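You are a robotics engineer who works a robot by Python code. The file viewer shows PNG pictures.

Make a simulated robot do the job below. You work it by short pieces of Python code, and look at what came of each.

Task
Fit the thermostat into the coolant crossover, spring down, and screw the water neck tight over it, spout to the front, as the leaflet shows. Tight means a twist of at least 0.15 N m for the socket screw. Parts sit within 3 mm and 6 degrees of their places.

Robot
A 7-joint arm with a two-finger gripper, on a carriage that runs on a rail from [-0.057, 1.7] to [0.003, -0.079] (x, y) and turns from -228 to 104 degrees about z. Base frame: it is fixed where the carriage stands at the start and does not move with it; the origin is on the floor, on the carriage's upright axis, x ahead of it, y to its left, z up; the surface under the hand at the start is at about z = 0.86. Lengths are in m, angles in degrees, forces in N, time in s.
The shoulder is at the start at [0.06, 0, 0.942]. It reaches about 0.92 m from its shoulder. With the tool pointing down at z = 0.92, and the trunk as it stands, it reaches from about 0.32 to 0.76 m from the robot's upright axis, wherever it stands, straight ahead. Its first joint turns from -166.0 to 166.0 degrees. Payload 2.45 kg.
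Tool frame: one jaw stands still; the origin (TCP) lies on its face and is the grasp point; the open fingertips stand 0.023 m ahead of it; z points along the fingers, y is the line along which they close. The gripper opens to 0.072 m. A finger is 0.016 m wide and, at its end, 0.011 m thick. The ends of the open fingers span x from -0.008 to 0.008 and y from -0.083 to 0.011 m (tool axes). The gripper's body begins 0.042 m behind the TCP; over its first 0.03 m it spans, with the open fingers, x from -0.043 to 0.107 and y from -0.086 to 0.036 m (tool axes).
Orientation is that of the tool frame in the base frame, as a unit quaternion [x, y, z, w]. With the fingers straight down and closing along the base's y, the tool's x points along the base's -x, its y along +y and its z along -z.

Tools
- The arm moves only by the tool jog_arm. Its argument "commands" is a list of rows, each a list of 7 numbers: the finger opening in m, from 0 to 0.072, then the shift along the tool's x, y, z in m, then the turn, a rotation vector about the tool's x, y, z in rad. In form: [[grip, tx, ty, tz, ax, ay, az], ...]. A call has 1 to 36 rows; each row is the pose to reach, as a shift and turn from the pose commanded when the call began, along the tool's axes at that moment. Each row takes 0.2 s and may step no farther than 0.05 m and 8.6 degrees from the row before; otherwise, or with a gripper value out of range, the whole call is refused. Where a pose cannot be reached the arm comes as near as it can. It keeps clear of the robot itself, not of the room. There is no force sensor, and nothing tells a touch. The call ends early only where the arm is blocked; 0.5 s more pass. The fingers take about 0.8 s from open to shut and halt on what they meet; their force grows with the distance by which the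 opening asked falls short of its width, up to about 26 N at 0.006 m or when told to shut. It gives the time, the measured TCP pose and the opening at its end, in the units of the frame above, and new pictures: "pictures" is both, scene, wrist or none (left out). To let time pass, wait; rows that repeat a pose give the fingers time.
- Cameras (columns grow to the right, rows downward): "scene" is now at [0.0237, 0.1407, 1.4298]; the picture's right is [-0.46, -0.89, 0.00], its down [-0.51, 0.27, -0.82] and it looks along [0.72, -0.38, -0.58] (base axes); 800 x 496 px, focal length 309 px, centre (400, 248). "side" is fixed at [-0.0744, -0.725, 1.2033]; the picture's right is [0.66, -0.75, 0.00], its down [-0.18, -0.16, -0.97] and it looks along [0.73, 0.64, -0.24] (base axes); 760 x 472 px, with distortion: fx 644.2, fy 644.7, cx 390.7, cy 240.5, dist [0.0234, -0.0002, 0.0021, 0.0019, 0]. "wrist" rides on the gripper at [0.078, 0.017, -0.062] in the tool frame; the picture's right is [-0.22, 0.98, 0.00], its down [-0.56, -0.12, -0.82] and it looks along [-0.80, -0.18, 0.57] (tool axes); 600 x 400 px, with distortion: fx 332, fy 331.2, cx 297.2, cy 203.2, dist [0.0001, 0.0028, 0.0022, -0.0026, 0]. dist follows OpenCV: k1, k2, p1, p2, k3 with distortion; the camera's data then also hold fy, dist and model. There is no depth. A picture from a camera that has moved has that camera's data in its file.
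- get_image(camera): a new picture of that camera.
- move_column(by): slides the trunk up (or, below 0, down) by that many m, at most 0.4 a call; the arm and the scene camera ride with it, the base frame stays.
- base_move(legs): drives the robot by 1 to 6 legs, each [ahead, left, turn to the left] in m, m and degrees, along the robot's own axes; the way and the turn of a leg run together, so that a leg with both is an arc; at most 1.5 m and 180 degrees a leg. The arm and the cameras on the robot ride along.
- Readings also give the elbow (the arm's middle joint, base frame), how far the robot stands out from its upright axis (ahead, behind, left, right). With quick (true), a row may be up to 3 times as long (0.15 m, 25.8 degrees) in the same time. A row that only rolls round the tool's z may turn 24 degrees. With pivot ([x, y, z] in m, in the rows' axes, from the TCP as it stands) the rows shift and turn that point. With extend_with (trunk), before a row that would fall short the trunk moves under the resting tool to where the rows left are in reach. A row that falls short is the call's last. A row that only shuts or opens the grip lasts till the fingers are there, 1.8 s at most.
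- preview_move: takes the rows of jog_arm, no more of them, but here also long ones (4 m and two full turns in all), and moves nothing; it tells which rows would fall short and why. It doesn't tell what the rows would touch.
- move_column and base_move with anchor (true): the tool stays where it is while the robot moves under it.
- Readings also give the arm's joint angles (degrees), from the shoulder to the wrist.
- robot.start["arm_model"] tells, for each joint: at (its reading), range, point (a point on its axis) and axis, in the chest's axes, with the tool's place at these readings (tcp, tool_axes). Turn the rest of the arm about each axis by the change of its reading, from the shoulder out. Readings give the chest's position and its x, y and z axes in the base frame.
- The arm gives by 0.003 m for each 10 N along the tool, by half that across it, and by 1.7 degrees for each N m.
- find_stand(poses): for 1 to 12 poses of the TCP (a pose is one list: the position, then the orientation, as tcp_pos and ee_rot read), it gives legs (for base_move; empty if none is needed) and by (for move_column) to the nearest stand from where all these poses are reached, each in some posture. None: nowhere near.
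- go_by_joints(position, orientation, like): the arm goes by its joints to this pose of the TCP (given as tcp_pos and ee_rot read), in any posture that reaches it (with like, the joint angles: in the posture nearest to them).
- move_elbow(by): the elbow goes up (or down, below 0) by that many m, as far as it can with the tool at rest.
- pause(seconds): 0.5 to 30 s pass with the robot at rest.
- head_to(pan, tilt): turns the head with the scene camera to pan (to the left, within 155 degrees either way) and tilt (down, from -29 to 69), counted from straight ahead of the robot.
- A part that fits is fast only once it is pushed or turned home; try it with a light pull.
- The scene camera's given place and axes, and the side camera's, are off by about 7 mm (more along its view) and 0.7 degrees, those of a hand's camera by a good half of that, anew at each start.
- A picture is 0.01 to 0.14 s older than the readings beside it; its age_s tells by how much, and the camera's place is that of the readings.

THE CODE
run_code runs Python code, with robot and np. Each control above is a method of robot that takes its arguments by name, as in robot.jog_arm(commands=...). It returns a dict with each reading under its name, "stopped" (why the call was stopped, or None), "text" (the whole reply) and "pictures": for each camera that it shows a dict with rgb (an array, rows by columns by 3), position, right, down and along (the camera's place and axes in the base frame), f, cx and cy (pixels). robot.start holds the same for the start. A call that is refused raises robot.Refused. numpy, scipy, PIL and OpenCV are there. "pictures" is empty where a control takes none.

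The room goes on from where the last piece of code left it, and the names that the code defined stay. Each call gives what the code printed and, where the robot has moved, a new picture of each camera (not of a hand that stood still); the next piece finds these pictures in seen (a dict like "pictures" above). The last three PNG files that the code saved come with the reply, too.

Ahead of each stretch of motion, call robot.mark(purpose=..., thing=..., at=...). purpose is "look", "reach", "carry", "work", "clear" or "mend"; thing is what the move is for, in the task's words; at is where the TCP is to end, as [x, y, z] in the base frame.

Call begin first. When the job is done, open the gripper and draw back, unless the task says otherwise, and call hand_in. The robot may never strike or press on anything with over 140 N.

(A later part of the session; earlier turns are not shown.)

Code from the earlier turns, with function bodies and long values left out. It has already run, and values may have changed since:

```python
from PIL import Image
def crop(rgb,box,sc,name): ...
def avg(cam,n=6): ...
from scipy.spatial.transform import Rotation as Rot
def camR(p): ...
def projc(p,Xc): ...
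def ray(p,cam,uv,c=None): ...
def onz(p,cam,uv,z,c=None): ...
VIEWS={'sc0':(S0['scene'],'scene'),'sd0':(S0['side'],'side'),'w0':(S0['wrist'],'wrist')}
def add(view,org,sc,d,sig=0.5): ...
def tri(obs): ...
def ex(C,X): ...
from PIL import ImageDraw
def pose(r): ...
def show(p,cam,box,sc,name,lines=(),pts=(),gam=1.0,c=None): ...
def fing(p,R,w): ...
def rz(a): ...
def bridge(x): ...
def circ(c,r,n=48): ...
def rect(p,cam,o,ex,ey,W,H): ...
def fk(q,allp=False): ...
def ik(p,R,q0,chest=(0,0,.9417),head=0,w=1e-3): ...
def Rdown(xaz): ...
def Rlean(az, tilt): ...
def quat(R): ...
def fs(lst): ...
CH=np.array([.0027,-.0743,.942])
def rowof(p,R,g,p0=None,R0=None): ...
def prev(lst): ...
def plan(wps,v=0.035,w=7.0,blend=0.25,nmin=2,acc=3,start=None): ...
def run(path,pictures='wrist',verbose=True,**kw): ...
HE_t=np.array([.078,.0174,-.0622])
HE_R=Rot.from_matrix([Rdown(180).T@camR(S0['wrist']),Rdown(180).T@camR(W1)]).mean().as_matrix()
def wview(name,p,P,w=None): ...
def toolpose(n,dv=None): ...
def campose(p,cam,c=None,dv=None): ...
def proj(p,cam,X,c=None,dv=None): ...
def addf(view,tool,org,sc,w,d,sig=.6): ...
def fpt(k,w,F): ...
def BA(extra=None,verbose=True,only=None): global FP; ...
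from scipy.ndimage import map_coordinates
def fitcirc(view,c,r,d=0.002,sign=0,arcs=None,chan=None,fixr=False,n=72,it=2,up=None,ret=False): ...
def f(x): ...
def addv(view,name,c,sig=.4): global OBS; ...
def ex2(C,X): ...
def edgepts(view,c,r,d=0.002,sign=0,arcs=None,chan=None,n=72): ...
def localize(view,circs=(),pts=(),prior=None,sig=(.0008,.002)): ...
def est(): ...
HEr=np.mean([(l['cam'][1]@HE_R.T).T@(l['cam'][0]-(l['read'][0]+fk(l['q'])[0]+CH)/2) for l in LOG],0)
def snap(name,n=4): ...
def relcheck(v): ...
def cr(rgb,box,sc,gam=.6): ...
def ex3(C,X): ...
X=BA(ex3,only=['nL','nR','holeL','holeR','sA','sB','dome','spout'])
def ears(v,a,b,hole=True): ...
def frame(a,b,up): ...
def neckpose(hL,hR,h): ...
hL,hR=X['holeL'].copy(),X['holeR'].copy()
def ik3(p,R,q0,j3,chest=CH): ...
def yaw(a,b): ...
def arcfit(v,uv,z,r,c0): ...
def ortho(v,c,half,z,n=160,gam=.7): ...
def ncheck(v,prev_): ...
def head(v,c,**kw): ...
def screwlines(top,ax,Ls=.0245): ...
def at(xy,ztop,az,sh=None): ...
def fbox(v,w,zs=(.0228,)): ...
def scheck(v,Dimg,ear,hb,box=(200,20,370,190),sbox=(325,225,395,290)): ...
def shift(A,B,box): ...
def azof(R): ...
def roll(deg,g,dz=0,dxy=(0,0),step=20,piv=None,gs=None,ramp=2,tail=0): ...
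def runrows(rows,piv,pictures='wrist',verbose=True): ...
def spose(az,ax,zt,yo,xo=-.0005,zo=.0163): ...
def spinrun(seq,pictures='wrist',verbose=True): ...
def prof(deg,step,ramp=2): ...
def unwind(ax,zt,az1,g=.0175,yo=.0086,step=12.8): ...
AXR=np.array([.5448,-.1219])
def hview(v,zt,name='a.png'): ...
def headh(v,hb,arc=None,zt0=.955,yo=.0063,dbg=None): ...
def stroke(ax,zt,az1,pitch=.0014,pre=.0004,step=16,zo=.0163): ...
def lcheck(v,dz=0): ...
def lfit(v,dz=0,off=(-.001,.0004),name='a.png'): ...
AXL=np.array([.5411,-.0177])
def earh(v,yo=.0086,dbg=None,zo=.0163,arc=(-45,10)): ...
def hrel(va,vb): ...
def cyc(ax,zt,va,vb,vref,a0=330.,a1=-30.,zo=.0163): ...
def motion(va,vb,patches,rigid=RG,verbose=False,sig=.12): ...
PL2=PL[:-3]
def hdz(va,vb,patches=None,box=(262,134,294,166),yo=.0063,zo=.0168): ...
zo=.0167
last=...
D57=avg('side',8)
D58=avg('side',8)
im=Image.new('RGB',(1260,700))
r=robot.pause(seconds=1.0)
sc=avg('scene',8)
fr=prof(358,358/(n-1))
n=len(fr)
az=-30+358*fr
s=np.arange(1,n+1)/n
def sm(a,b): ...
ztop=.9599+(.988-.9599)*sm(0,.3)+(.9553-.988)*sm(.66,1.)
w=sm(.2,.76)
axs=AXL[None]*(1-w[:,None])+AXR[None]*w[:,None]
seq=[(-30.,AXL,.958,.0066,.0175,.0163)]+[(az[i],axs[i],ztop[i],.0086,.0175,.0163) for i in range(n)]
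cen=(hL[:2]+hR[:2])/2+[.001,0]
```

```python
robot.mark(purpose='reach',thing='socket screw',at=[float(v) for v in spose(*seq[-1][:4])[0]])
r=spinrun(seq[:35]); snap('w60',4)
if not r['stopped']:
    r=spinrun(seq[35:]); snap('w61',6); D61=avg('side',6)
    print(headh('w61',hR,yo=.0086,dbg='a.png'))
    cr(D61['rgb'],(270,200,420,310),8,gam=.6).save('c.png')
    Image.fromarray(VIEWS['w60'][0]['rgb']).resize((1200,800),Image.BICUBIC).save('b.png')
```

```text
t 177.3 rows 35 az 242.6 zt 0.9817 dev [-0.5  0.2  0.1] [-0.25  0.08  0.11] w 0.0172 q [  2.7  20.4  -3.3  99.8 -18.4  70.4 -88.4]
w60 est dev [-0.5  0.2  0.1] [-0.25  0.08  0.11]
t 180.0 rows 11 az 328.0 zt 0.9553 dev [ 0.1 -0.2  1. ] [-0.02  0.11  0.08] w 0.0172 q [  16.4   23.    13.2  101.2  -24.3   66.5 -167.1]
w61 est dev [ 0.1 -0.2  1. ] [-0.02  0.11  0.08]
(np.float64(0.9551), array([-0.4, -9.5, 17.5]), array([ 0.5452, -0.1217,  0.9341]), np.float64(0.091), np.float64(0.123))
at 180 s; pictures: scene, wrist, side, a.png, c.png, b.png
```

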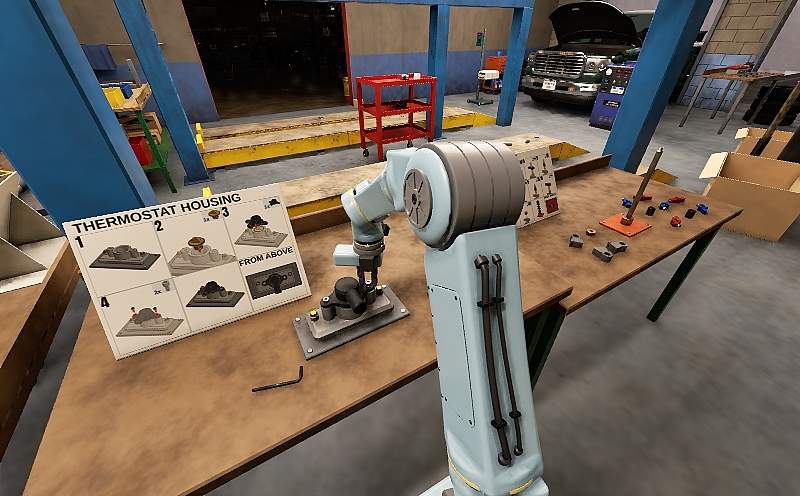

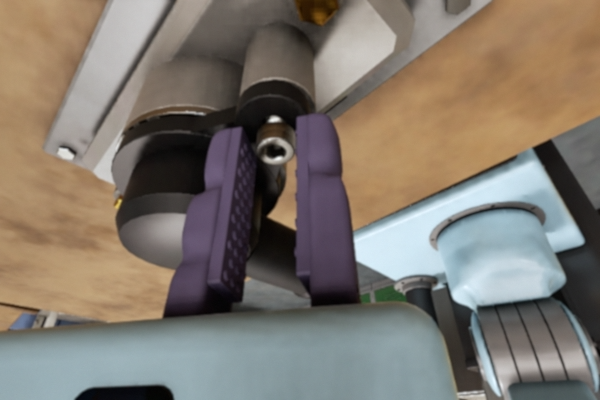

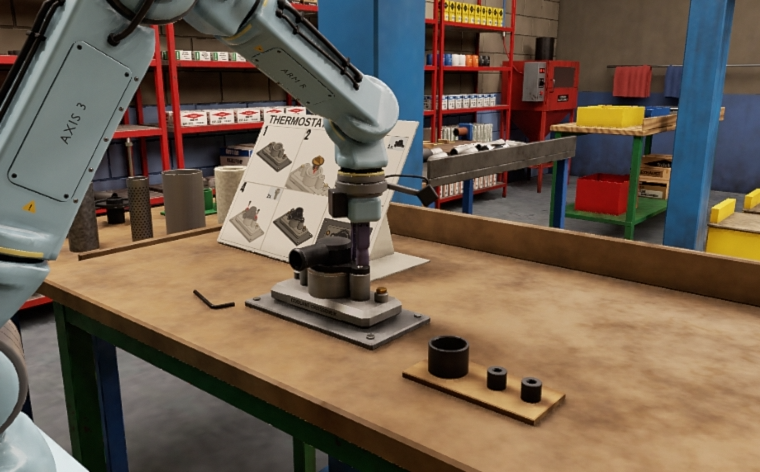

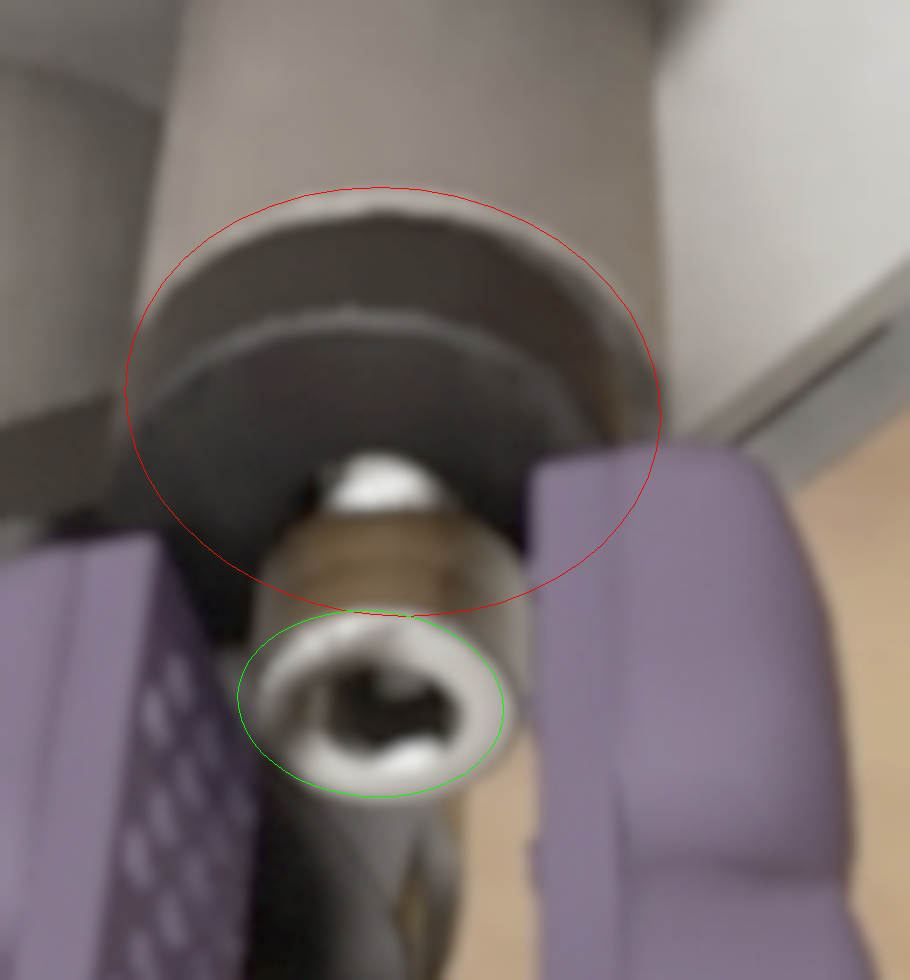

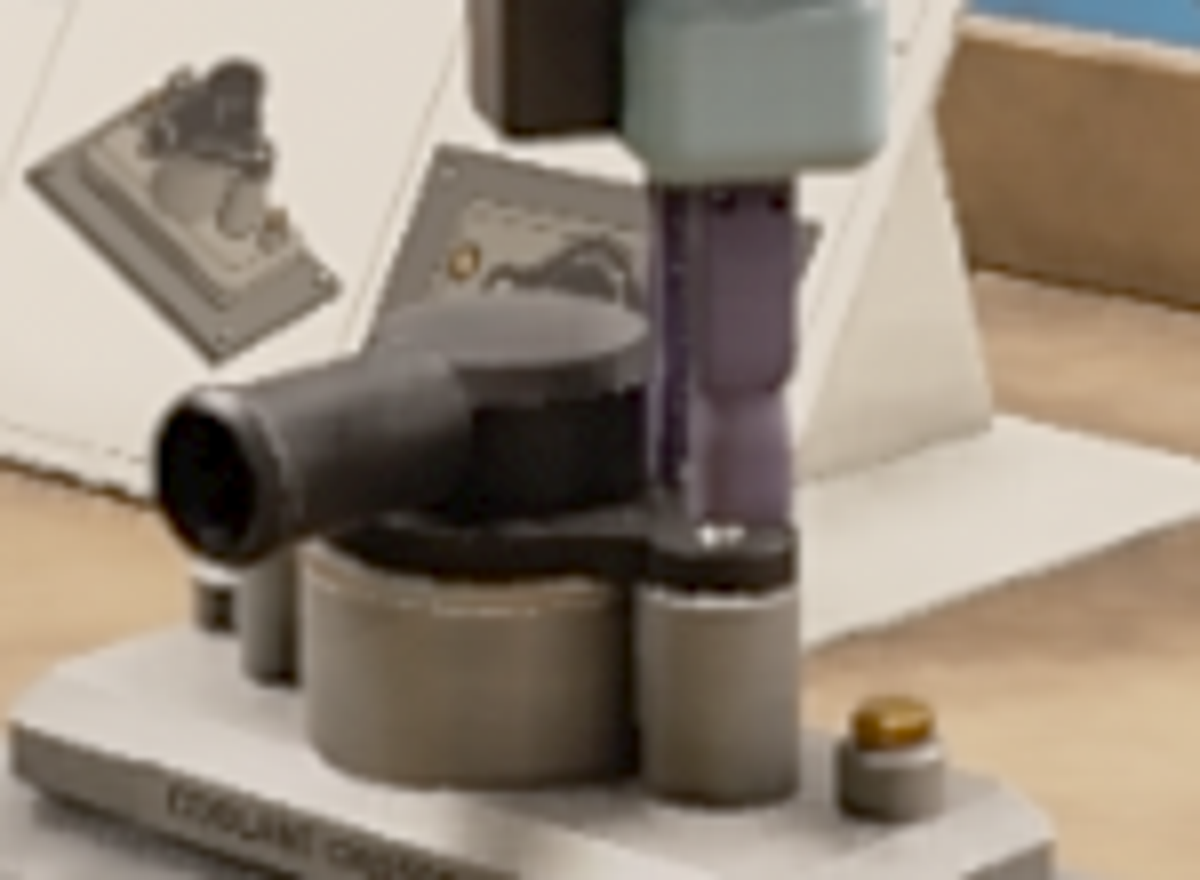

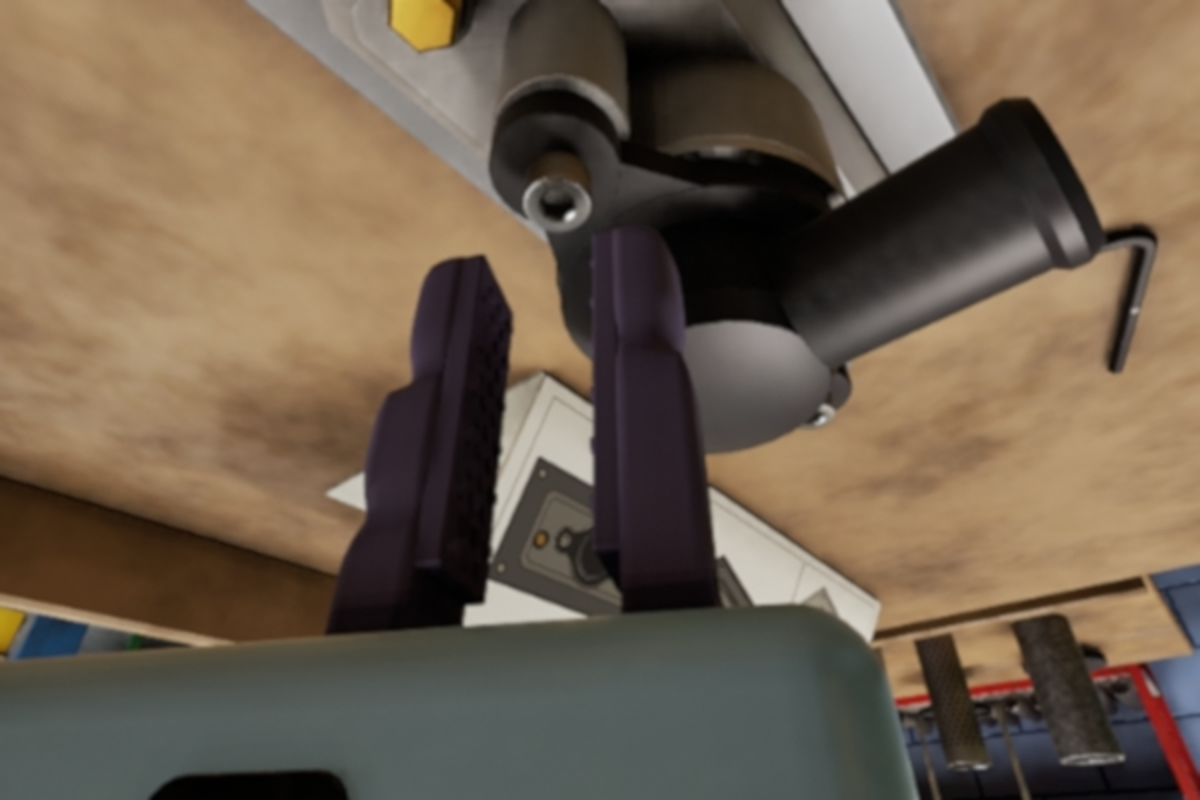

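```python
A0,A1=328.,-56.
zt=.9551
for k,(va,vb) in enumerate([('w62','w63'),('w64','w65')]):
    seq=stroke(AXR,zt,A1,pitch=.0012,pre=.0003,zo=.0163)
    robot.mark(purpose='work',thing='socket screw',at=[float(v) for v in spose(*seq[-1][:4])[0]])
    r=spinrun(seq); snap(va,6)
    if r['stopped']: break
    zt-=.0012*(A0-A1)/360
    r=spinrun(unwind(AXR,zt,A0)); snap(vb,6)
    if r['stopped']: break
    print(headh(vb,hR,yo=.0086))
im=Image.new('RGB',(1500,1000))
for i,v in enumerate(['w61','w63','w65','w62','w64']): im.paste(cr(VIEWS[v][0]['rgb'],(252,120,302,170),10,gam=.6),((i%3)*500,(i//3)*500))
im.save('a.png'); print(zt)
```

```text
t 185.9 rows 27 az -56.0 zt 0.9535 dev [-0.9 -0.5  0.2] [-0.07 -0.15 -0.1 ] w 0.0113 q [-42.9  52.2 -85.7 101.8  24.6  95.  153.5]
w62 est dev [-0.9 -0.5  0.2] [-0.07 -0.15 -0.1 ]
t 193.4 rows 34 az 328.0 zt 0.9538 dev [-0.8 -0.7  0.4] [-0.03 -0.04  0.22] w 0.0177 q [  16.2   23.    12.7  101.5  -23.9   65.7 -167.3]
w63 est dev [-0.8 -0.7  0.4] [-0.03 -0.04  0.22]
(np.float64(0.9537), array([ -0.7, -10.2,  16.9]), array([ 0.5445, -0.1213,  0.9341]), np.float64(0.057), np.float64(0.116))
t 199.4 rows 27 az -56.0 zt 0.9522 dev [-1.1 -0.6  0.2] [ 0.07  0.06 -0.15] w 0.0119 q [-42.8  52.3 -85.7 101.9  24.7  95.2 153.3]
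w64 est dev [-1.1 -0.6  0.2] [ 0.07  0.06 -0.15]
t 206.9 rows 34 az 328.0 zt 0.9525 dev [-1.2  0.1 -0.7] [-0.14  0.04  0.18] w 0.0171 q [  17.3   23.2   14.4  101.8  -24.8   65.6 -166.1]
w65 est dev [-1.2  0.1 -0.7] [-0.14  0.04  0.18]
(np.float64(0.9521), array([ 0.5, -8.7, 16. ]), array([ 0.5442, -0.1227,  0.9341]), np.float64(0.032), np.float64(0.158))
0.95254
at 207 s; pictures: scene, wrist, side, a.png
```

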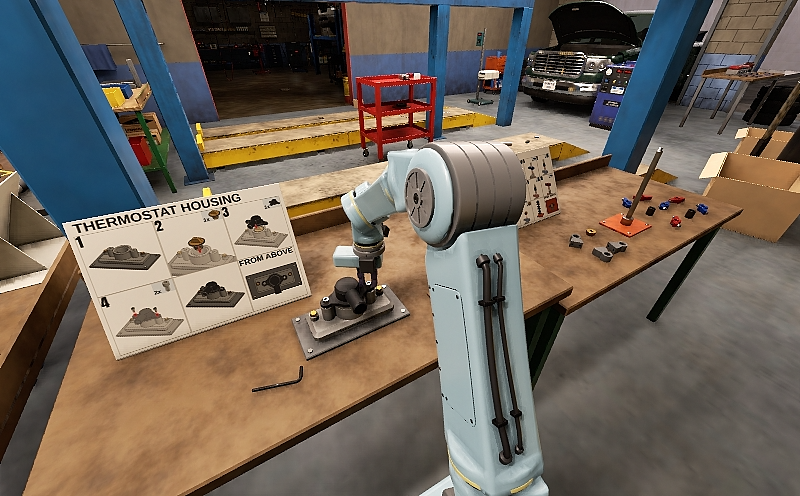

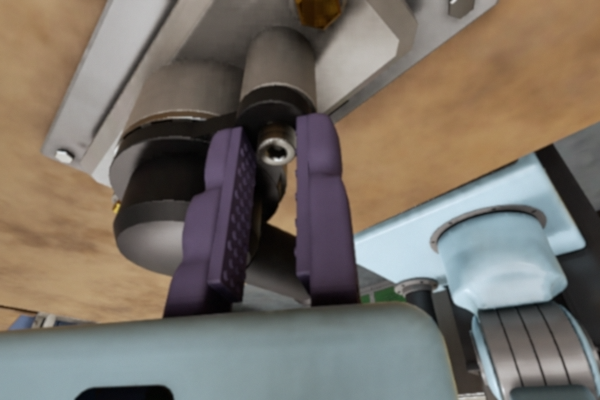

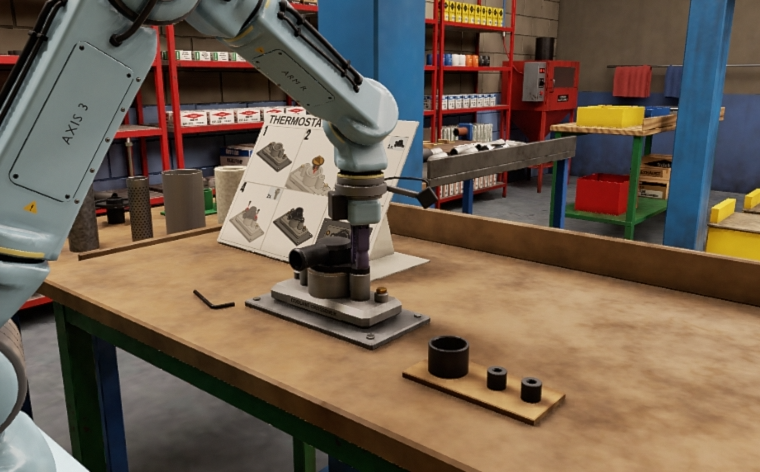

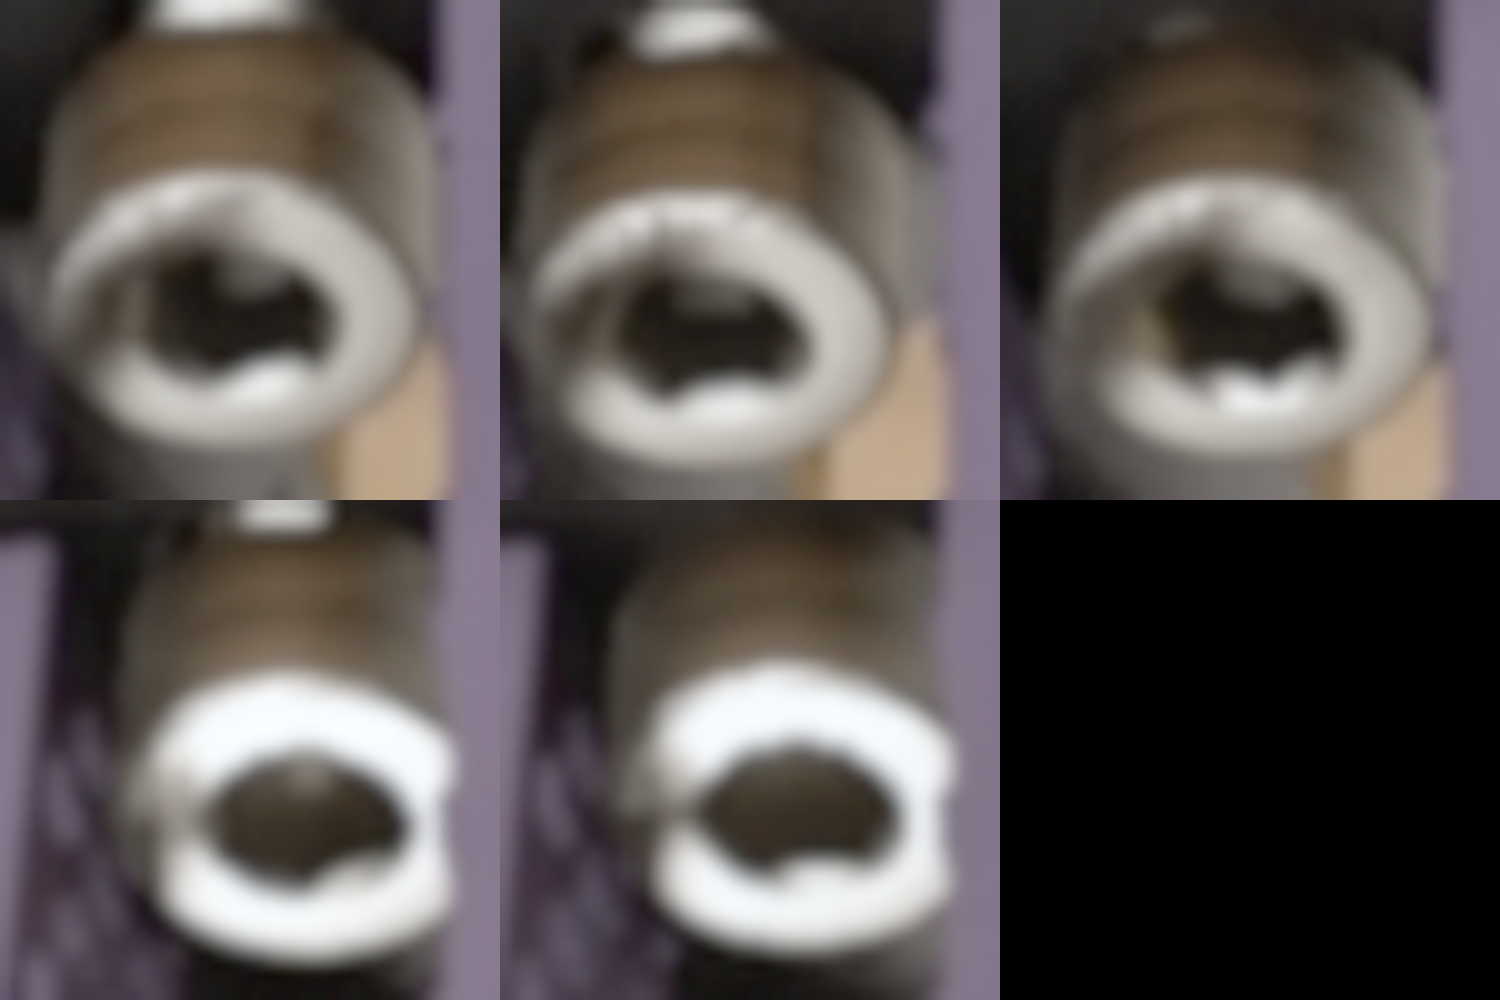

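```python
seq=stroke(AXR,.9523,A1,pitch=.0009,pre=.0001,zo=.0167); last=seq[-1]
robot.mark(purpose='work',thing='socket screw',at=[float(v) for v in spose(*seq[-1][:4],zo=.0167)[0]])
r=spinrun(seq); snap('w66',10); D66=avg('side',8)
Image.fromarray(VIEWS['w66'][0]['rgb']).resize((1200,800),Image.BICUBIC).save('b.png')
im=Image.new('RGB',(1500,500))
for i,v in enumerate(['w62','w64','w66']): im.paste(cr(VIEWS[v][0]['rgb'],(252,120,302,170),10,gam=.6),((i%3)*500,(i//3)*500))
im.save('a.png')
cr(D66['rgb'],(270,200,420,310),8,gam=.6).save('c.png')
```

```text
t 212.8 rows 27 az -56.0 zt 0.9512 dev [-0.3 -1.   0.3] [-0.34  0.04 -0.34] w 0.012 q [-42.8  51.9 -85.  101.8  24.6  94.  154.6]
w66 est dev [-0.3 -1.   0.3] [-0.34  0.04 -0.34]
at 213 s; pictures: scene, wrist, side, b.png, a.png, c.png
```

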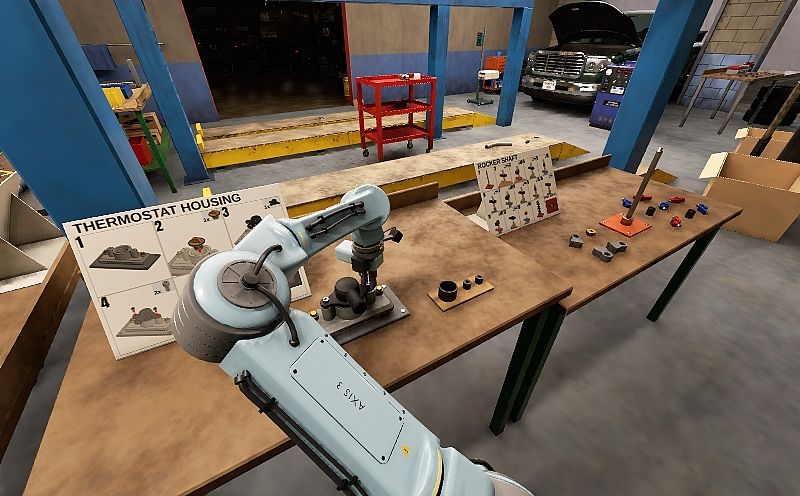

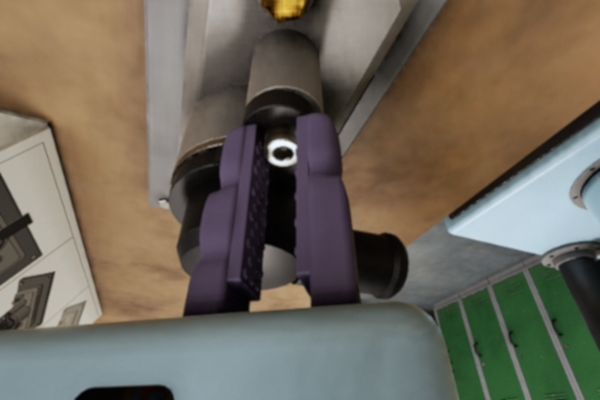

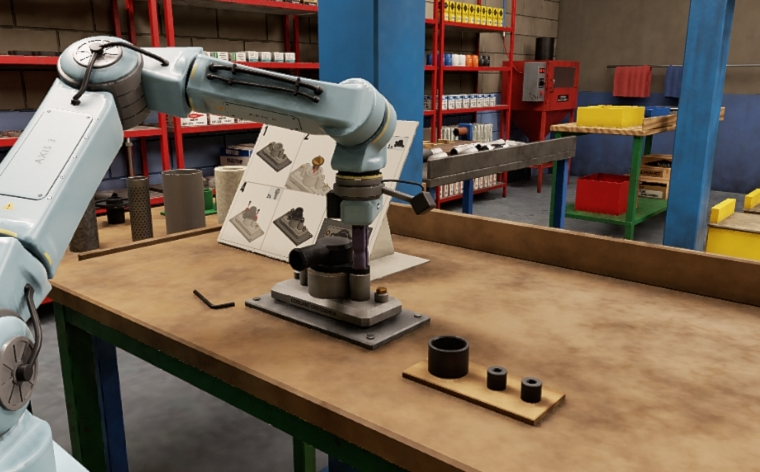

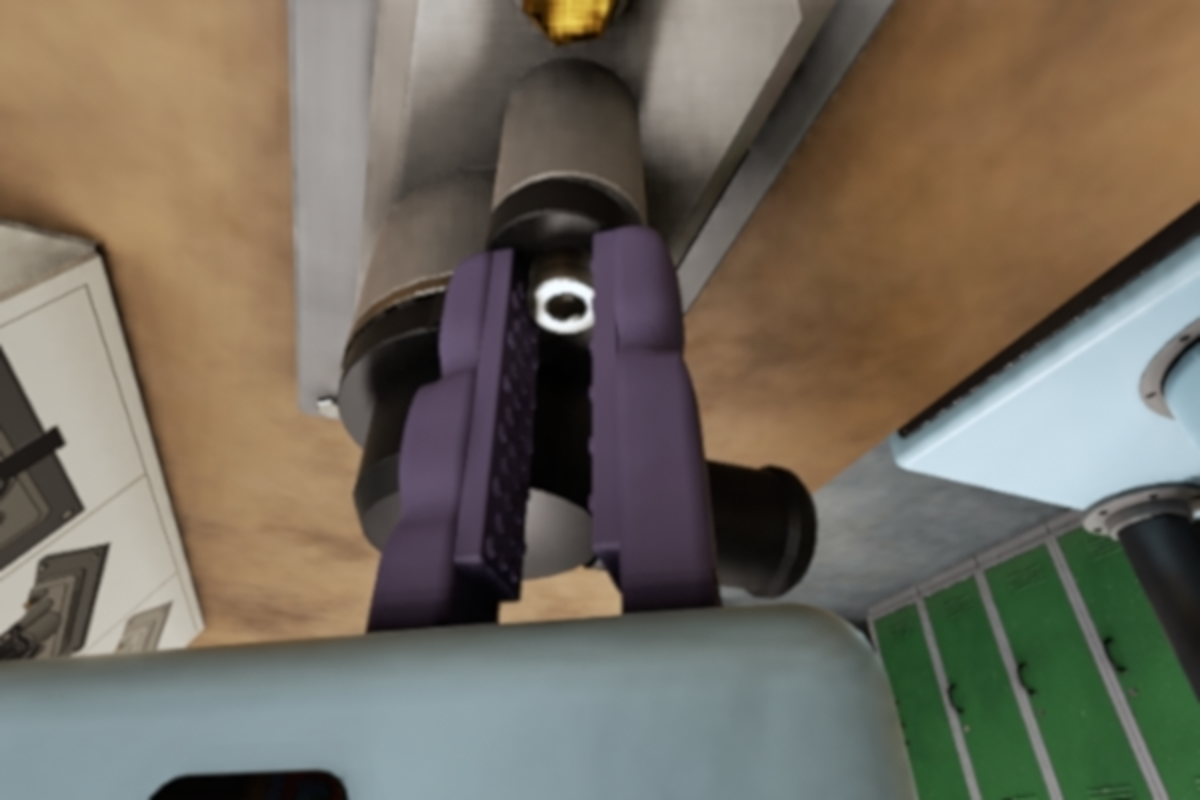

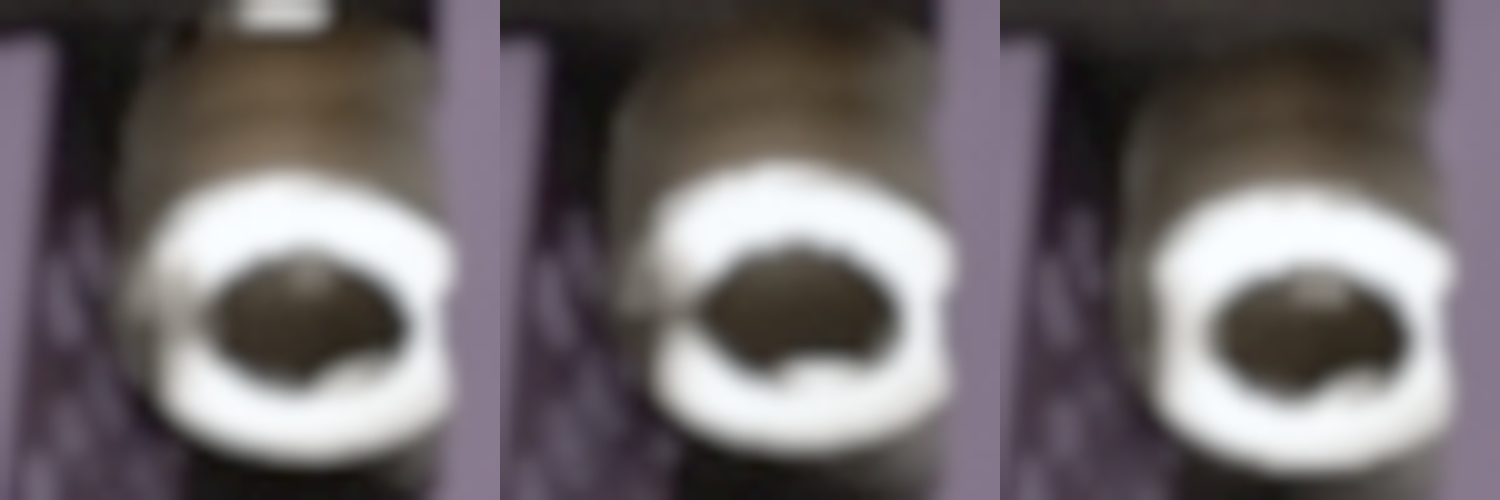

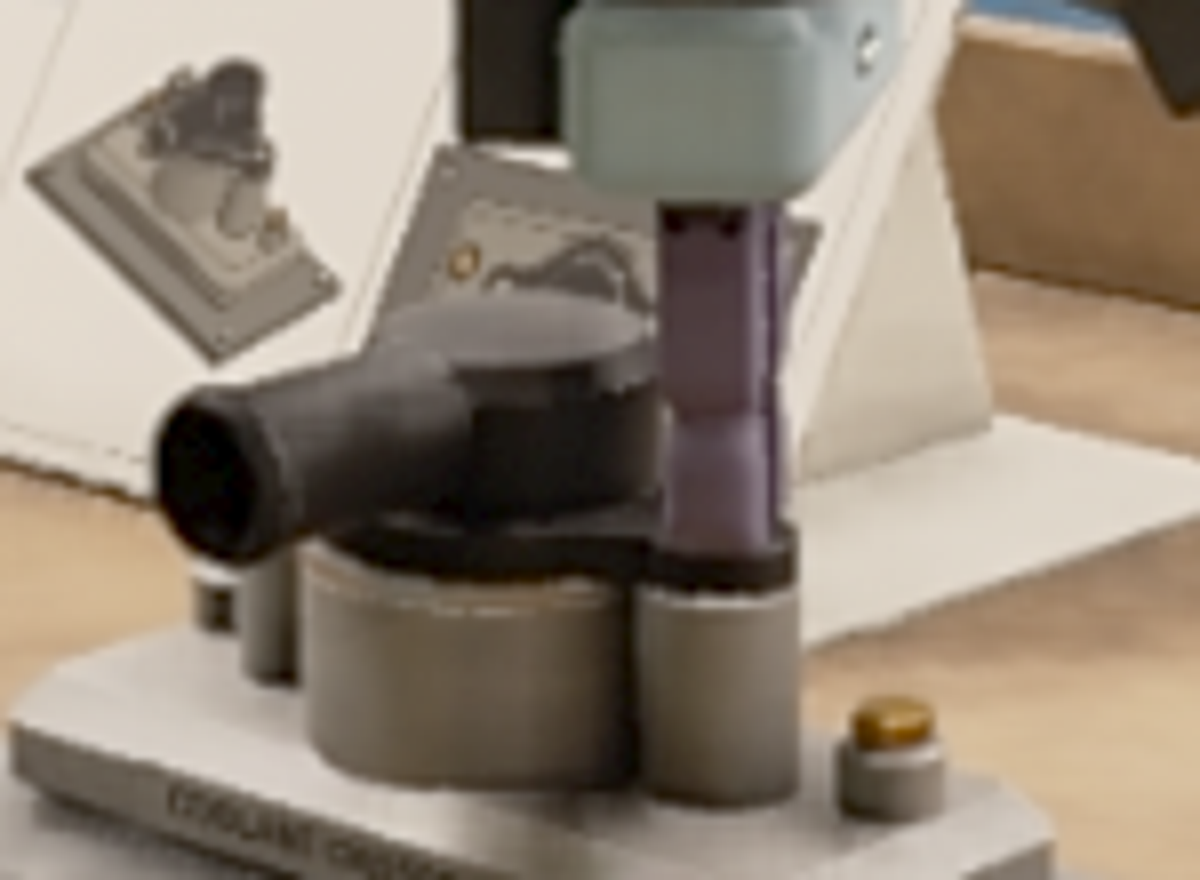

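```python
PR=[((140,150,176,215),('z',.866)),((255,0,315,26),('z',.915)),((243,80,322,112),('z',.936)),((175,95,235,150),('z',.92)),((385,2,450,70),('z',.87)),
    ((20,20,90,90),('z',.86)),((80,140,140,220),('z',.86)),((380,100,460,170),('z',.86)),((480,20,560,90),('z',.86)),((100,245,170,310),('z',.86)),
    ((20,112,70,150),('z',.861)),((440,300,520,380),('d',3.)),((490,265,540,330),('d',3.)),((436,205,480,245),('d',.5)),((375,228,414,270),('z',.96))]
for a,b in [('w62','w64'),('w64','w66')]: hdz(a,b,PR,box=(266,134,295,170),zo=.0163)
motion('w62','w66',PR)
```

```text
w62 -> w64 n 15 jit [0.02 0.  ] mm [-0.15  0.11 -1.06] deg [ 0.107  0.209 -0.092] sd yaw 0.011 med 0.54
    head shift [-0.65 -0.9 ] 0.989 static [-0.55  1.94] dz mm -1.28 side px -0.1
w64 -> w66 n 14 jit [ 0.01 -0.02] mm [ 0.6  -0.71 -1.16] deg [-0.266 -0.135 -0.171] sd yaw 0.013 med 0.86
    head shift [0.83 2.22] 0.972 static [0.98 4.58] dz mm -1.07 side px -0.15
w62 -> w66 n 14 jit [ 0.04 -0.02] mm [ 0.45 -0.63 -2.41] deg [-0.111  0.05  -0.253] sd yaw 0.012 med 0.76
at 213 s; pictures: none, as the robot has not moved
```

```python
def rect(v,c,half=.0075,N=300,rot=0.):
    p,cam=VIEWS[v]; g=np.linspace(-half,half,N); X_,Y_=np.meshgrid(g,-g)
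    ca,sa=np.cos(np.radians(rot)),np.sin(np.radians(rot))
    P=np.c_[c[0]+(ca*X_-sa*Y_).ravel(),c[1]+(sa*X_+ca*Y_).ravel(),np.full(N*N,c[2])]
    uv=proj(p,cam,P)
    return np.stack([map_coordinates(p['rgb'][...,k].astype(float),[uv[:,1]-.5,uv[:,0]-.5],order=3,mode='nearest').reshape(N,N) for k in range(3)],-1).clip(0,255)
def hcen(v,yo,zo=.0165,r=.0063):
    tp,tR=toolpose(v); az=azof(tR); h=tp+tR@[-.0005,-yo,zo]
    for d in (.002,.001): g=fitcirc(v,h,r,d=d,sign=-1,arcs=[(az-55,az+45),(az+135,az+230)],fixr=True); h=g[0]
    return h
def sheet(items,name='a.png',cols=4,N=360,gam=.7):
    im=Image.new('RGB',(cols*N,N*((len(items)+cols-1)//cols)))
    for i,(v,c) in enumerate(items):
        a=Image.fromarray((255*(rect(v,c,N=N)/255)**gam).astype(np.uint8)); d=ImageDraw.Draw(a); k=N/.015
        for t in range(0,360,10):
            r0=.0052 if t%30 else .0045; ca,sa=np.cos(np.radians(t)),np.sin(np.radians(t))
            d.line([(N/2+k*r0*ca,N/2-k*r0*sa),(N/2+k*.0057*ca,N/2-k*.0057*sa)],fill='red' if t%90 else 'blue')
        d.line([(N/2-4,N/2),(N/2+4,N/2)],fill='lime'); d.line([(N/2,N/2-4),(N/2,N/2+4)],fill='lime'); d.text((5,5),v,fill='yellow')
        im.paste(a,((i%cols)*N,(i//cols)*N))
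    im.save(name)
its=[(v,hcen(v,.0086)) for v in ('w61','w63','w65')]+[('w60',fitcirc('w60',np.r_[hR[:2],.9551],.0063,d=.002,sign=-1,fixr=True)[0])]+[(v,hcen(v,.0063)) for v in ('w62','w64','w66')]
its+=[('w56',hcen('w56',.0095)),('w54',hcen('w54',.0063)),('w57',hcen('w57',.0063,.0175)),('w58',hcen('w58',.0063,.0205)),('w59',hcen('w59',.0063,.0212))]
sheet(its)
```

```text
at 213 s; pictures: a.png
```

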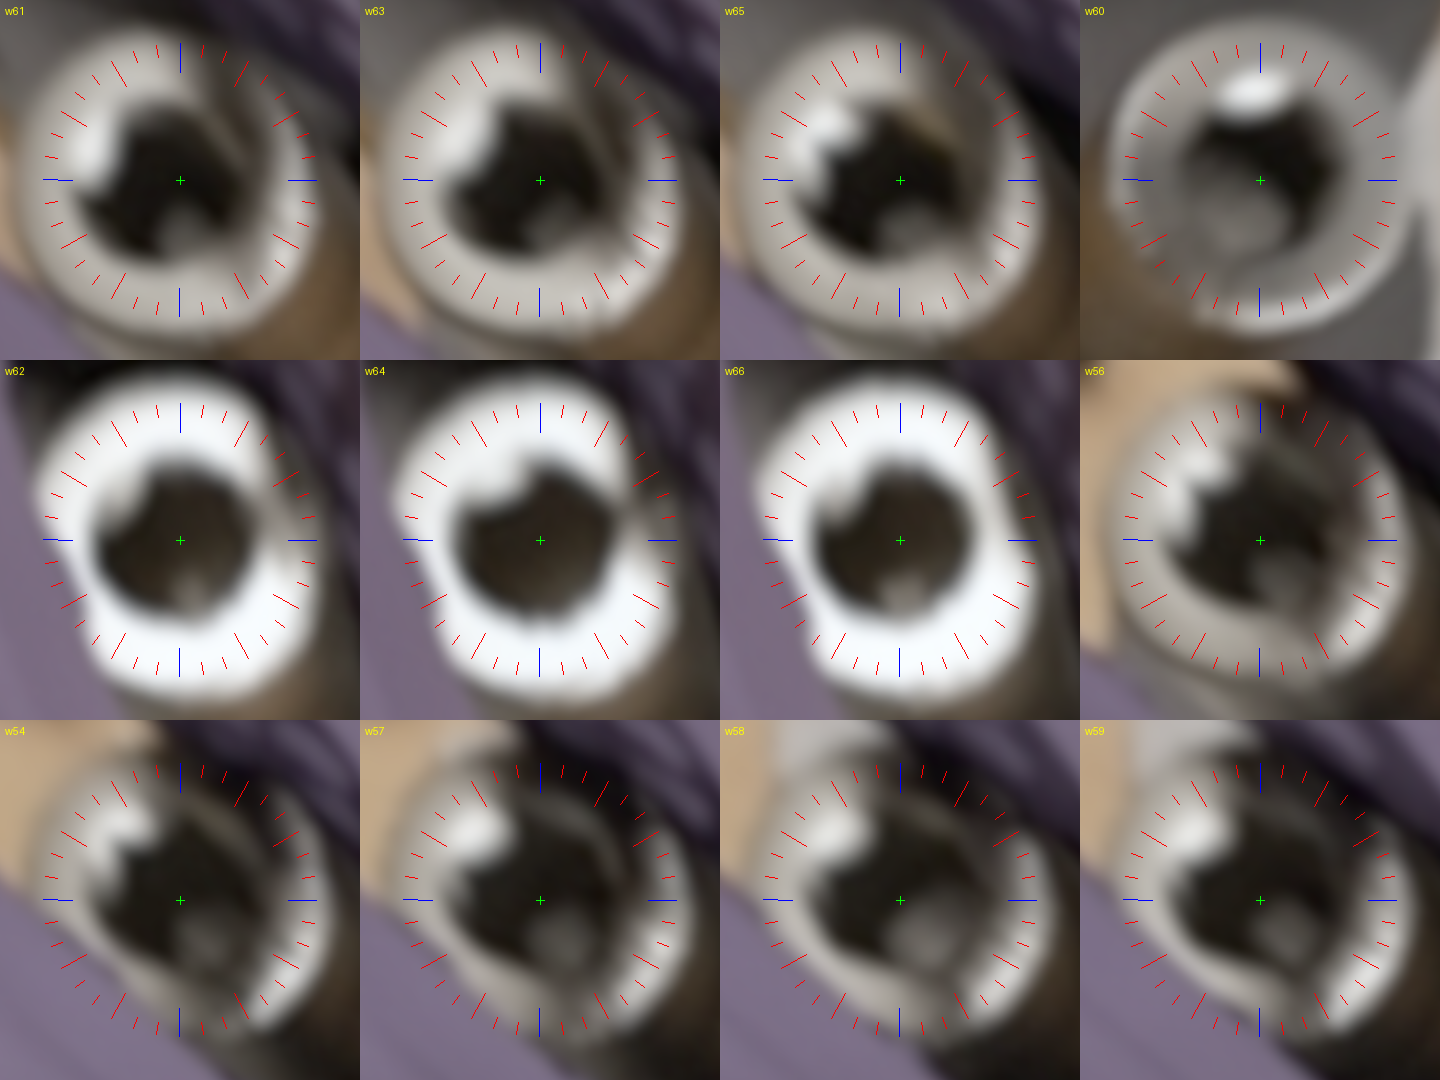

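```python
seq=[(A1-25*f,AXR,last[2]-.0001*f,.0063,0.0,.0167) for f in (.25,.75,1.)]; last=seq[-1]
robot.mark(purpose='work',thing='socket screw',at=[float(v) for v in spose(*seq[-1][:4],zo=.0167)[0]])
r=spinrun(seq); snap('w67',10); print(r['elbow'])
sheet([(v,hcen(v,.0063)) for v in ('w62','w64','w66','w67')])
```

```text
t 213.8 rows 3 az -81.0 zt 0.9511 dev [-0.5 -0.1  0.3] [-0.11  0.27  0.03] w 0.0115 q [-42.6  65.9 -99.3 102.1  26.4 114.4 160.9]
w67 est dev [-0.5 -0.1  0.3] [-0.11  0.27  0.03]
[0.3604, 0.1477, 1.1168]
at 214 s; pictures: scene, wrist, side, a.png
```

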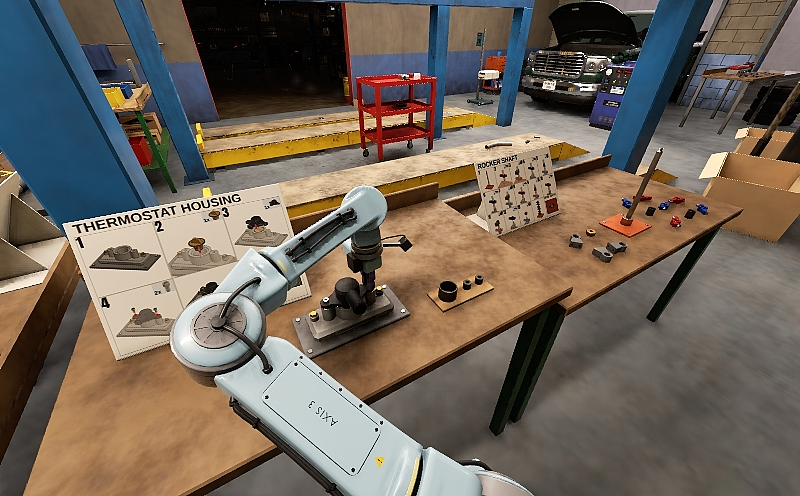

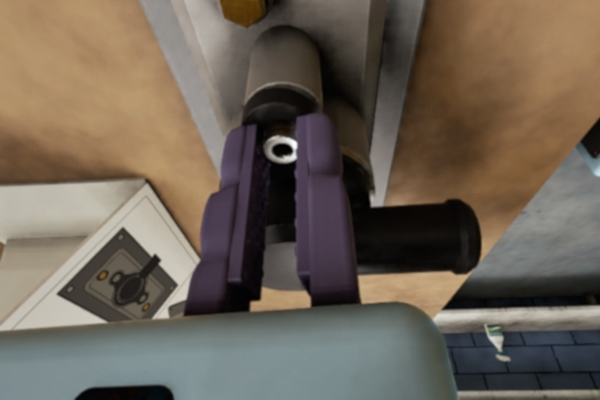

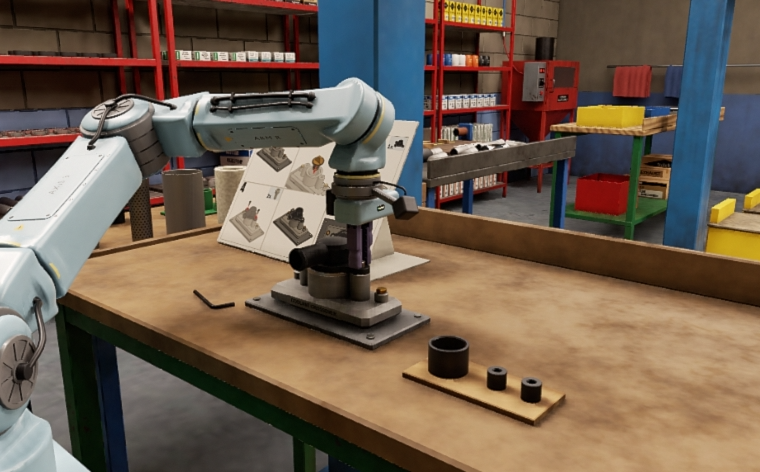

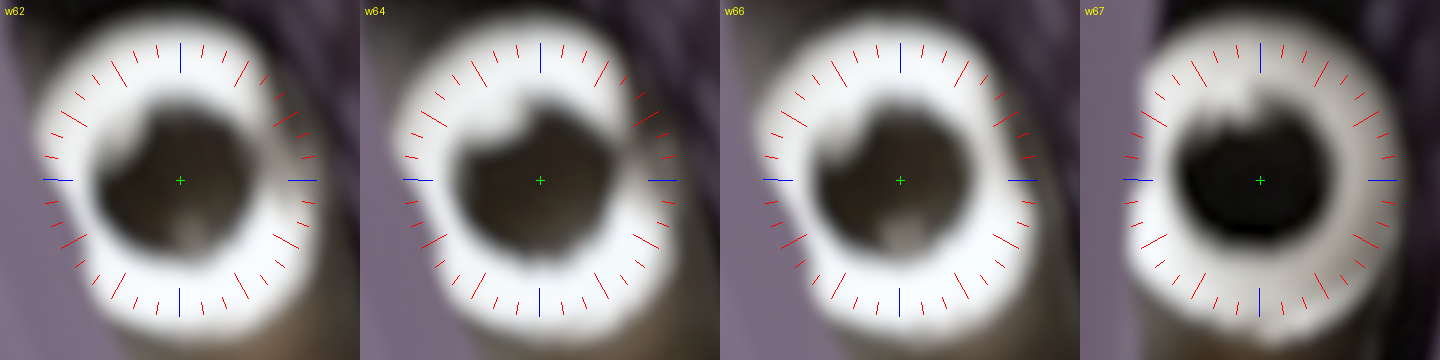

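```python
D67=avg('side',10); S67=avg('scene',10)
im=Image.new('RGB',(1500,1000))
im.paste(cr(VIEWS['w60'][0]['rgb'],(530,100,600,200),8,gam=.6),(0,0))
im.paste(cr(D67['rgb'],(185,280,245,316),12,gam=.6),(600,0))
im.paste(cr(S67['rgb'],(245,358,312,398),12,gam=.6),(600,450))
im.save('a.png')
print(list(X.keys())); print(HE_t,HEr,HE_R)
```

```text
['bBR', 'bFL', 'bFR', 'bore', 'cBR', 'cFL', 'cFR', 'dome', 'hB', 'holeL', 'holeR', 'keyB', 'keyL', 'keyS', 'lBL', 'lTR', 'lip', 'nL', 'nR', 'pin', 'plugR', 'sA', 'sB', 'spout', 'tBL', 'tBR', 'tFL', 'tFR']
[ 0.078   0.0174 -0.0622] [ 0.0779  0.0159 -0.0621] [[-0.2179 -0.5596 -0.7996]
 [ 0.976  -0.1246 -0.1787]
 [ 0.0003 -0.8194  0.5733]]
at 214 s; pictures: a.png
```

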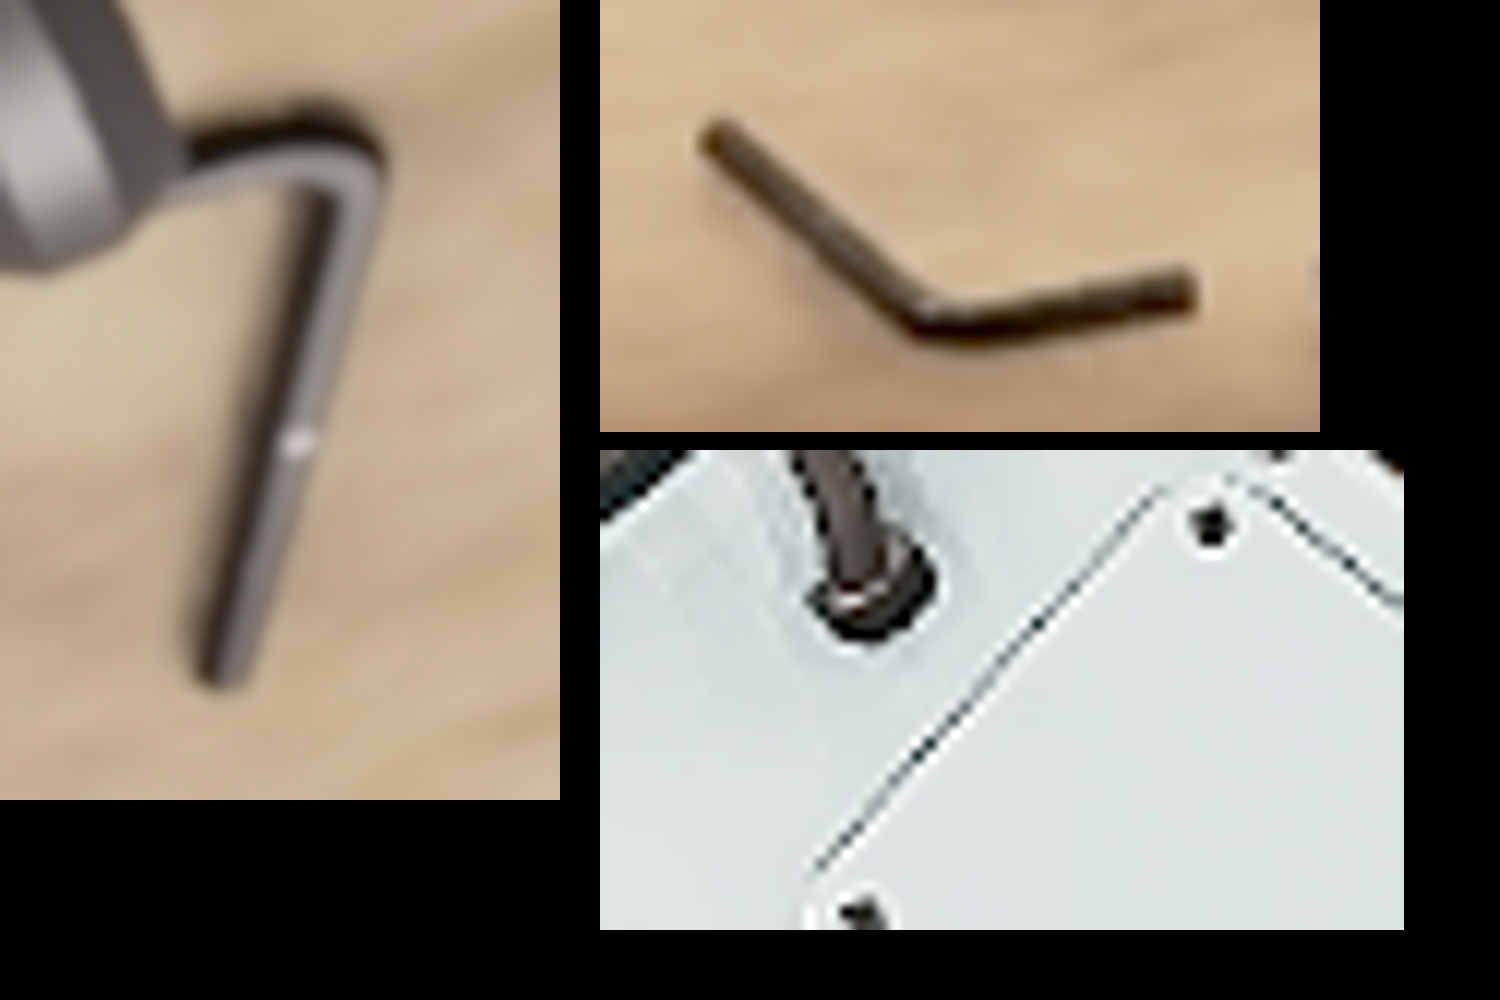

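```python
print({k:np.round(X[k],4) for k in ('keyB','keyL','keyS','spout','lip','dome','plugR','bFL','cFL')})
def tri(obs):
    A=np.zeros((3,3)); b=np.zeros(3); rs=[]
    for (p,cam),uv in obs:
        t,d=ray(p,cam,np.array([uv],float)); d=d[0]/np.linalg.norm(d[0]); M=np.eye(3)-np.outer(d,d); A+=M; b+=M@t; rs.append((t,d))
    P=np.linalg.solve(A,b); return np.round(P,4),[round(np.linalg.norm(np.cross(P-t,d))*1e3,1) for t,d in rs]
# spout overlay
cen=np.r_[(hL[:2]+hR[:2])/2+[.0012,0]]; ev=(hL-hR)[:2]/np.linalg.norm((hL-hR)[:2]); fw=np.array([-ev[1],ev[0]])
def ring(dist,zc,r):
    a=np.linspace(0,2*np.pi,49); c=np.r_[cen+fw*dist,zc]; return c+np.outer(np.cos(a),np.r_[ev,0])*r+np.outer(np.sin(a),[0,0,1])*r
Ls=[ring(.072,.959,.016),ring(.04,.959,.0145),circ(np.r_[cen,.971],.0245)]
show(*VIEWS['w60'],(330,30,580,240),4,'a.png',Ls,gam=.6); show(*VIEWS['w67'],(330,170,510,300),5,'b.png',Ls,gam=.5); show(D61,'side',(280,225,380,290),12,'c.png',Ls,gam=.6)
def Rkey(beta,lean):  # fingers toward azimuth beta, leaning from vertical; long leg (tool x) at beta-90
    return Rdown(beta-90)@Rot.from_euler('x',lean,degrees=True).as_matrix()
print(np.round(Rkey(0,90),2))
for nm,h,bs in [('L',hL,(-48,-70,-95)),('R',hR,(27,5,-18))]:
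    for lean in (60,90):
        q=np.array([-20,30,-20,100,-10,60,-60.])
        for b in bs:
            R=Rkey(b,lean); g=np.r_[h[:2],.978]+.042*R[:,0]; p=g-R@[0,-.003,.02]
            q,e=ik(p,R,q,chest=CH); _,_,ps=fk(q,True)
            print(nm,lean,b,np.round(q),round(e,3),'elbow',np.round(ps[3]+CH,2),'wrist',np.round(ps[5]+CH,2))
```

```text
{'keyB': array([0.4341, 0.0807, 0.8631]), 'keyL': array([0.4566, 0.166 , 0.8631]), 'keyS': array([0.4645, 0.0694, 0.8631]), 'spout': array([ 0.7977, -0.354 ,  0.8837]), 'lip': array([ 0.5432, -0.0701,  0.9294]), 'dome': array([ 0.8591, -0.3088,  0.8953]), 'plugR': array([ 0.5541, -0.1541,  0.9149]), 'bFL': array([0.4881, 0.0438, 0.8718]), 'cFL': array([0.4739, 0.0542, 0.8672])}
[[ 0. -0.  1.]
 [-1. -0.  0.]
 [ 0. -1. -0.]]
L 60 -48 [-41.  17. -18. 129. -99.  60.  32.] 0.001 elbow [0.19 0.02 1.32] wrist [0.39 0.08 1.08]
L 60 -70 [-42.  24. -17. 117. -82.  79.  23.] 0.0 elbow [0.22 0.05 1.3 ] wrist [0.44 0.13 1.08]
L 60 -95 [-41.  33. -19. 101. -72. 101.  14.] 0.0 elbow [0.26 0.08 1.26] wrist [0.51 0.16 1.08]
L 90 -48 [ -46.   31.  -21.  134. -127.   91.   49.] 0.001 elbow [0.24 0.09 1.27] wrist [0.38 0.1  0.98]
L 90 -70 [ -47.   37.  -19.  120. -107.  102.   31.] 0.0 elbow [0.26 0.11 1.25] wrist [0.43 0.16 0.98]
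L 90 -95 [-46.  45. -24. 102. -95. 121.  10.] 0.0 elbow [0.29 0.14 1.2 ] wrist [0.52 0.19 0.98]
R 60 27 [ 17.  18. -11. 126. -64. -56. -33.] 0.0 elbow [ 0.22 -0.13  1.32] wrist [ 0.41 -0.24  1.08]
R 60 5 [  5.  13. -15. 136. -33. -40. -51.] 0.0 elbow [ 0.19 -0.1   1.33] wrist [ 0.37 -0.18  1.08]
R 60 -18 [-19.  11. -28. 140.  20. -34. -83.] 0.001 elbow [ 0.17 -0.06  1.33] wrist [ 0.36 -0.11  1.08]
R 90 27 [ 39.  31.  13. 133. -31. -90. -53.] 0.001 elbow [ 0.25 -0.22  1.27] wrist [ 0.38 -0.25  0.98]
R 90 5 [ 33.  27.  15. 144.   3. -94. -64.] 0.0 elbow [ 0.25 -0.19  1.29] wrist [ 0.35 -0.18  0.98]
R 90 -18 [  40.   32.   42.  147.   48. -106.  -79.] 1.078 elbow [ 0.26 -0.21  1.27] wrist [ 0.35 -0.1   0.98]
at 214 s; pictures: a.png, b.png, c.png
```

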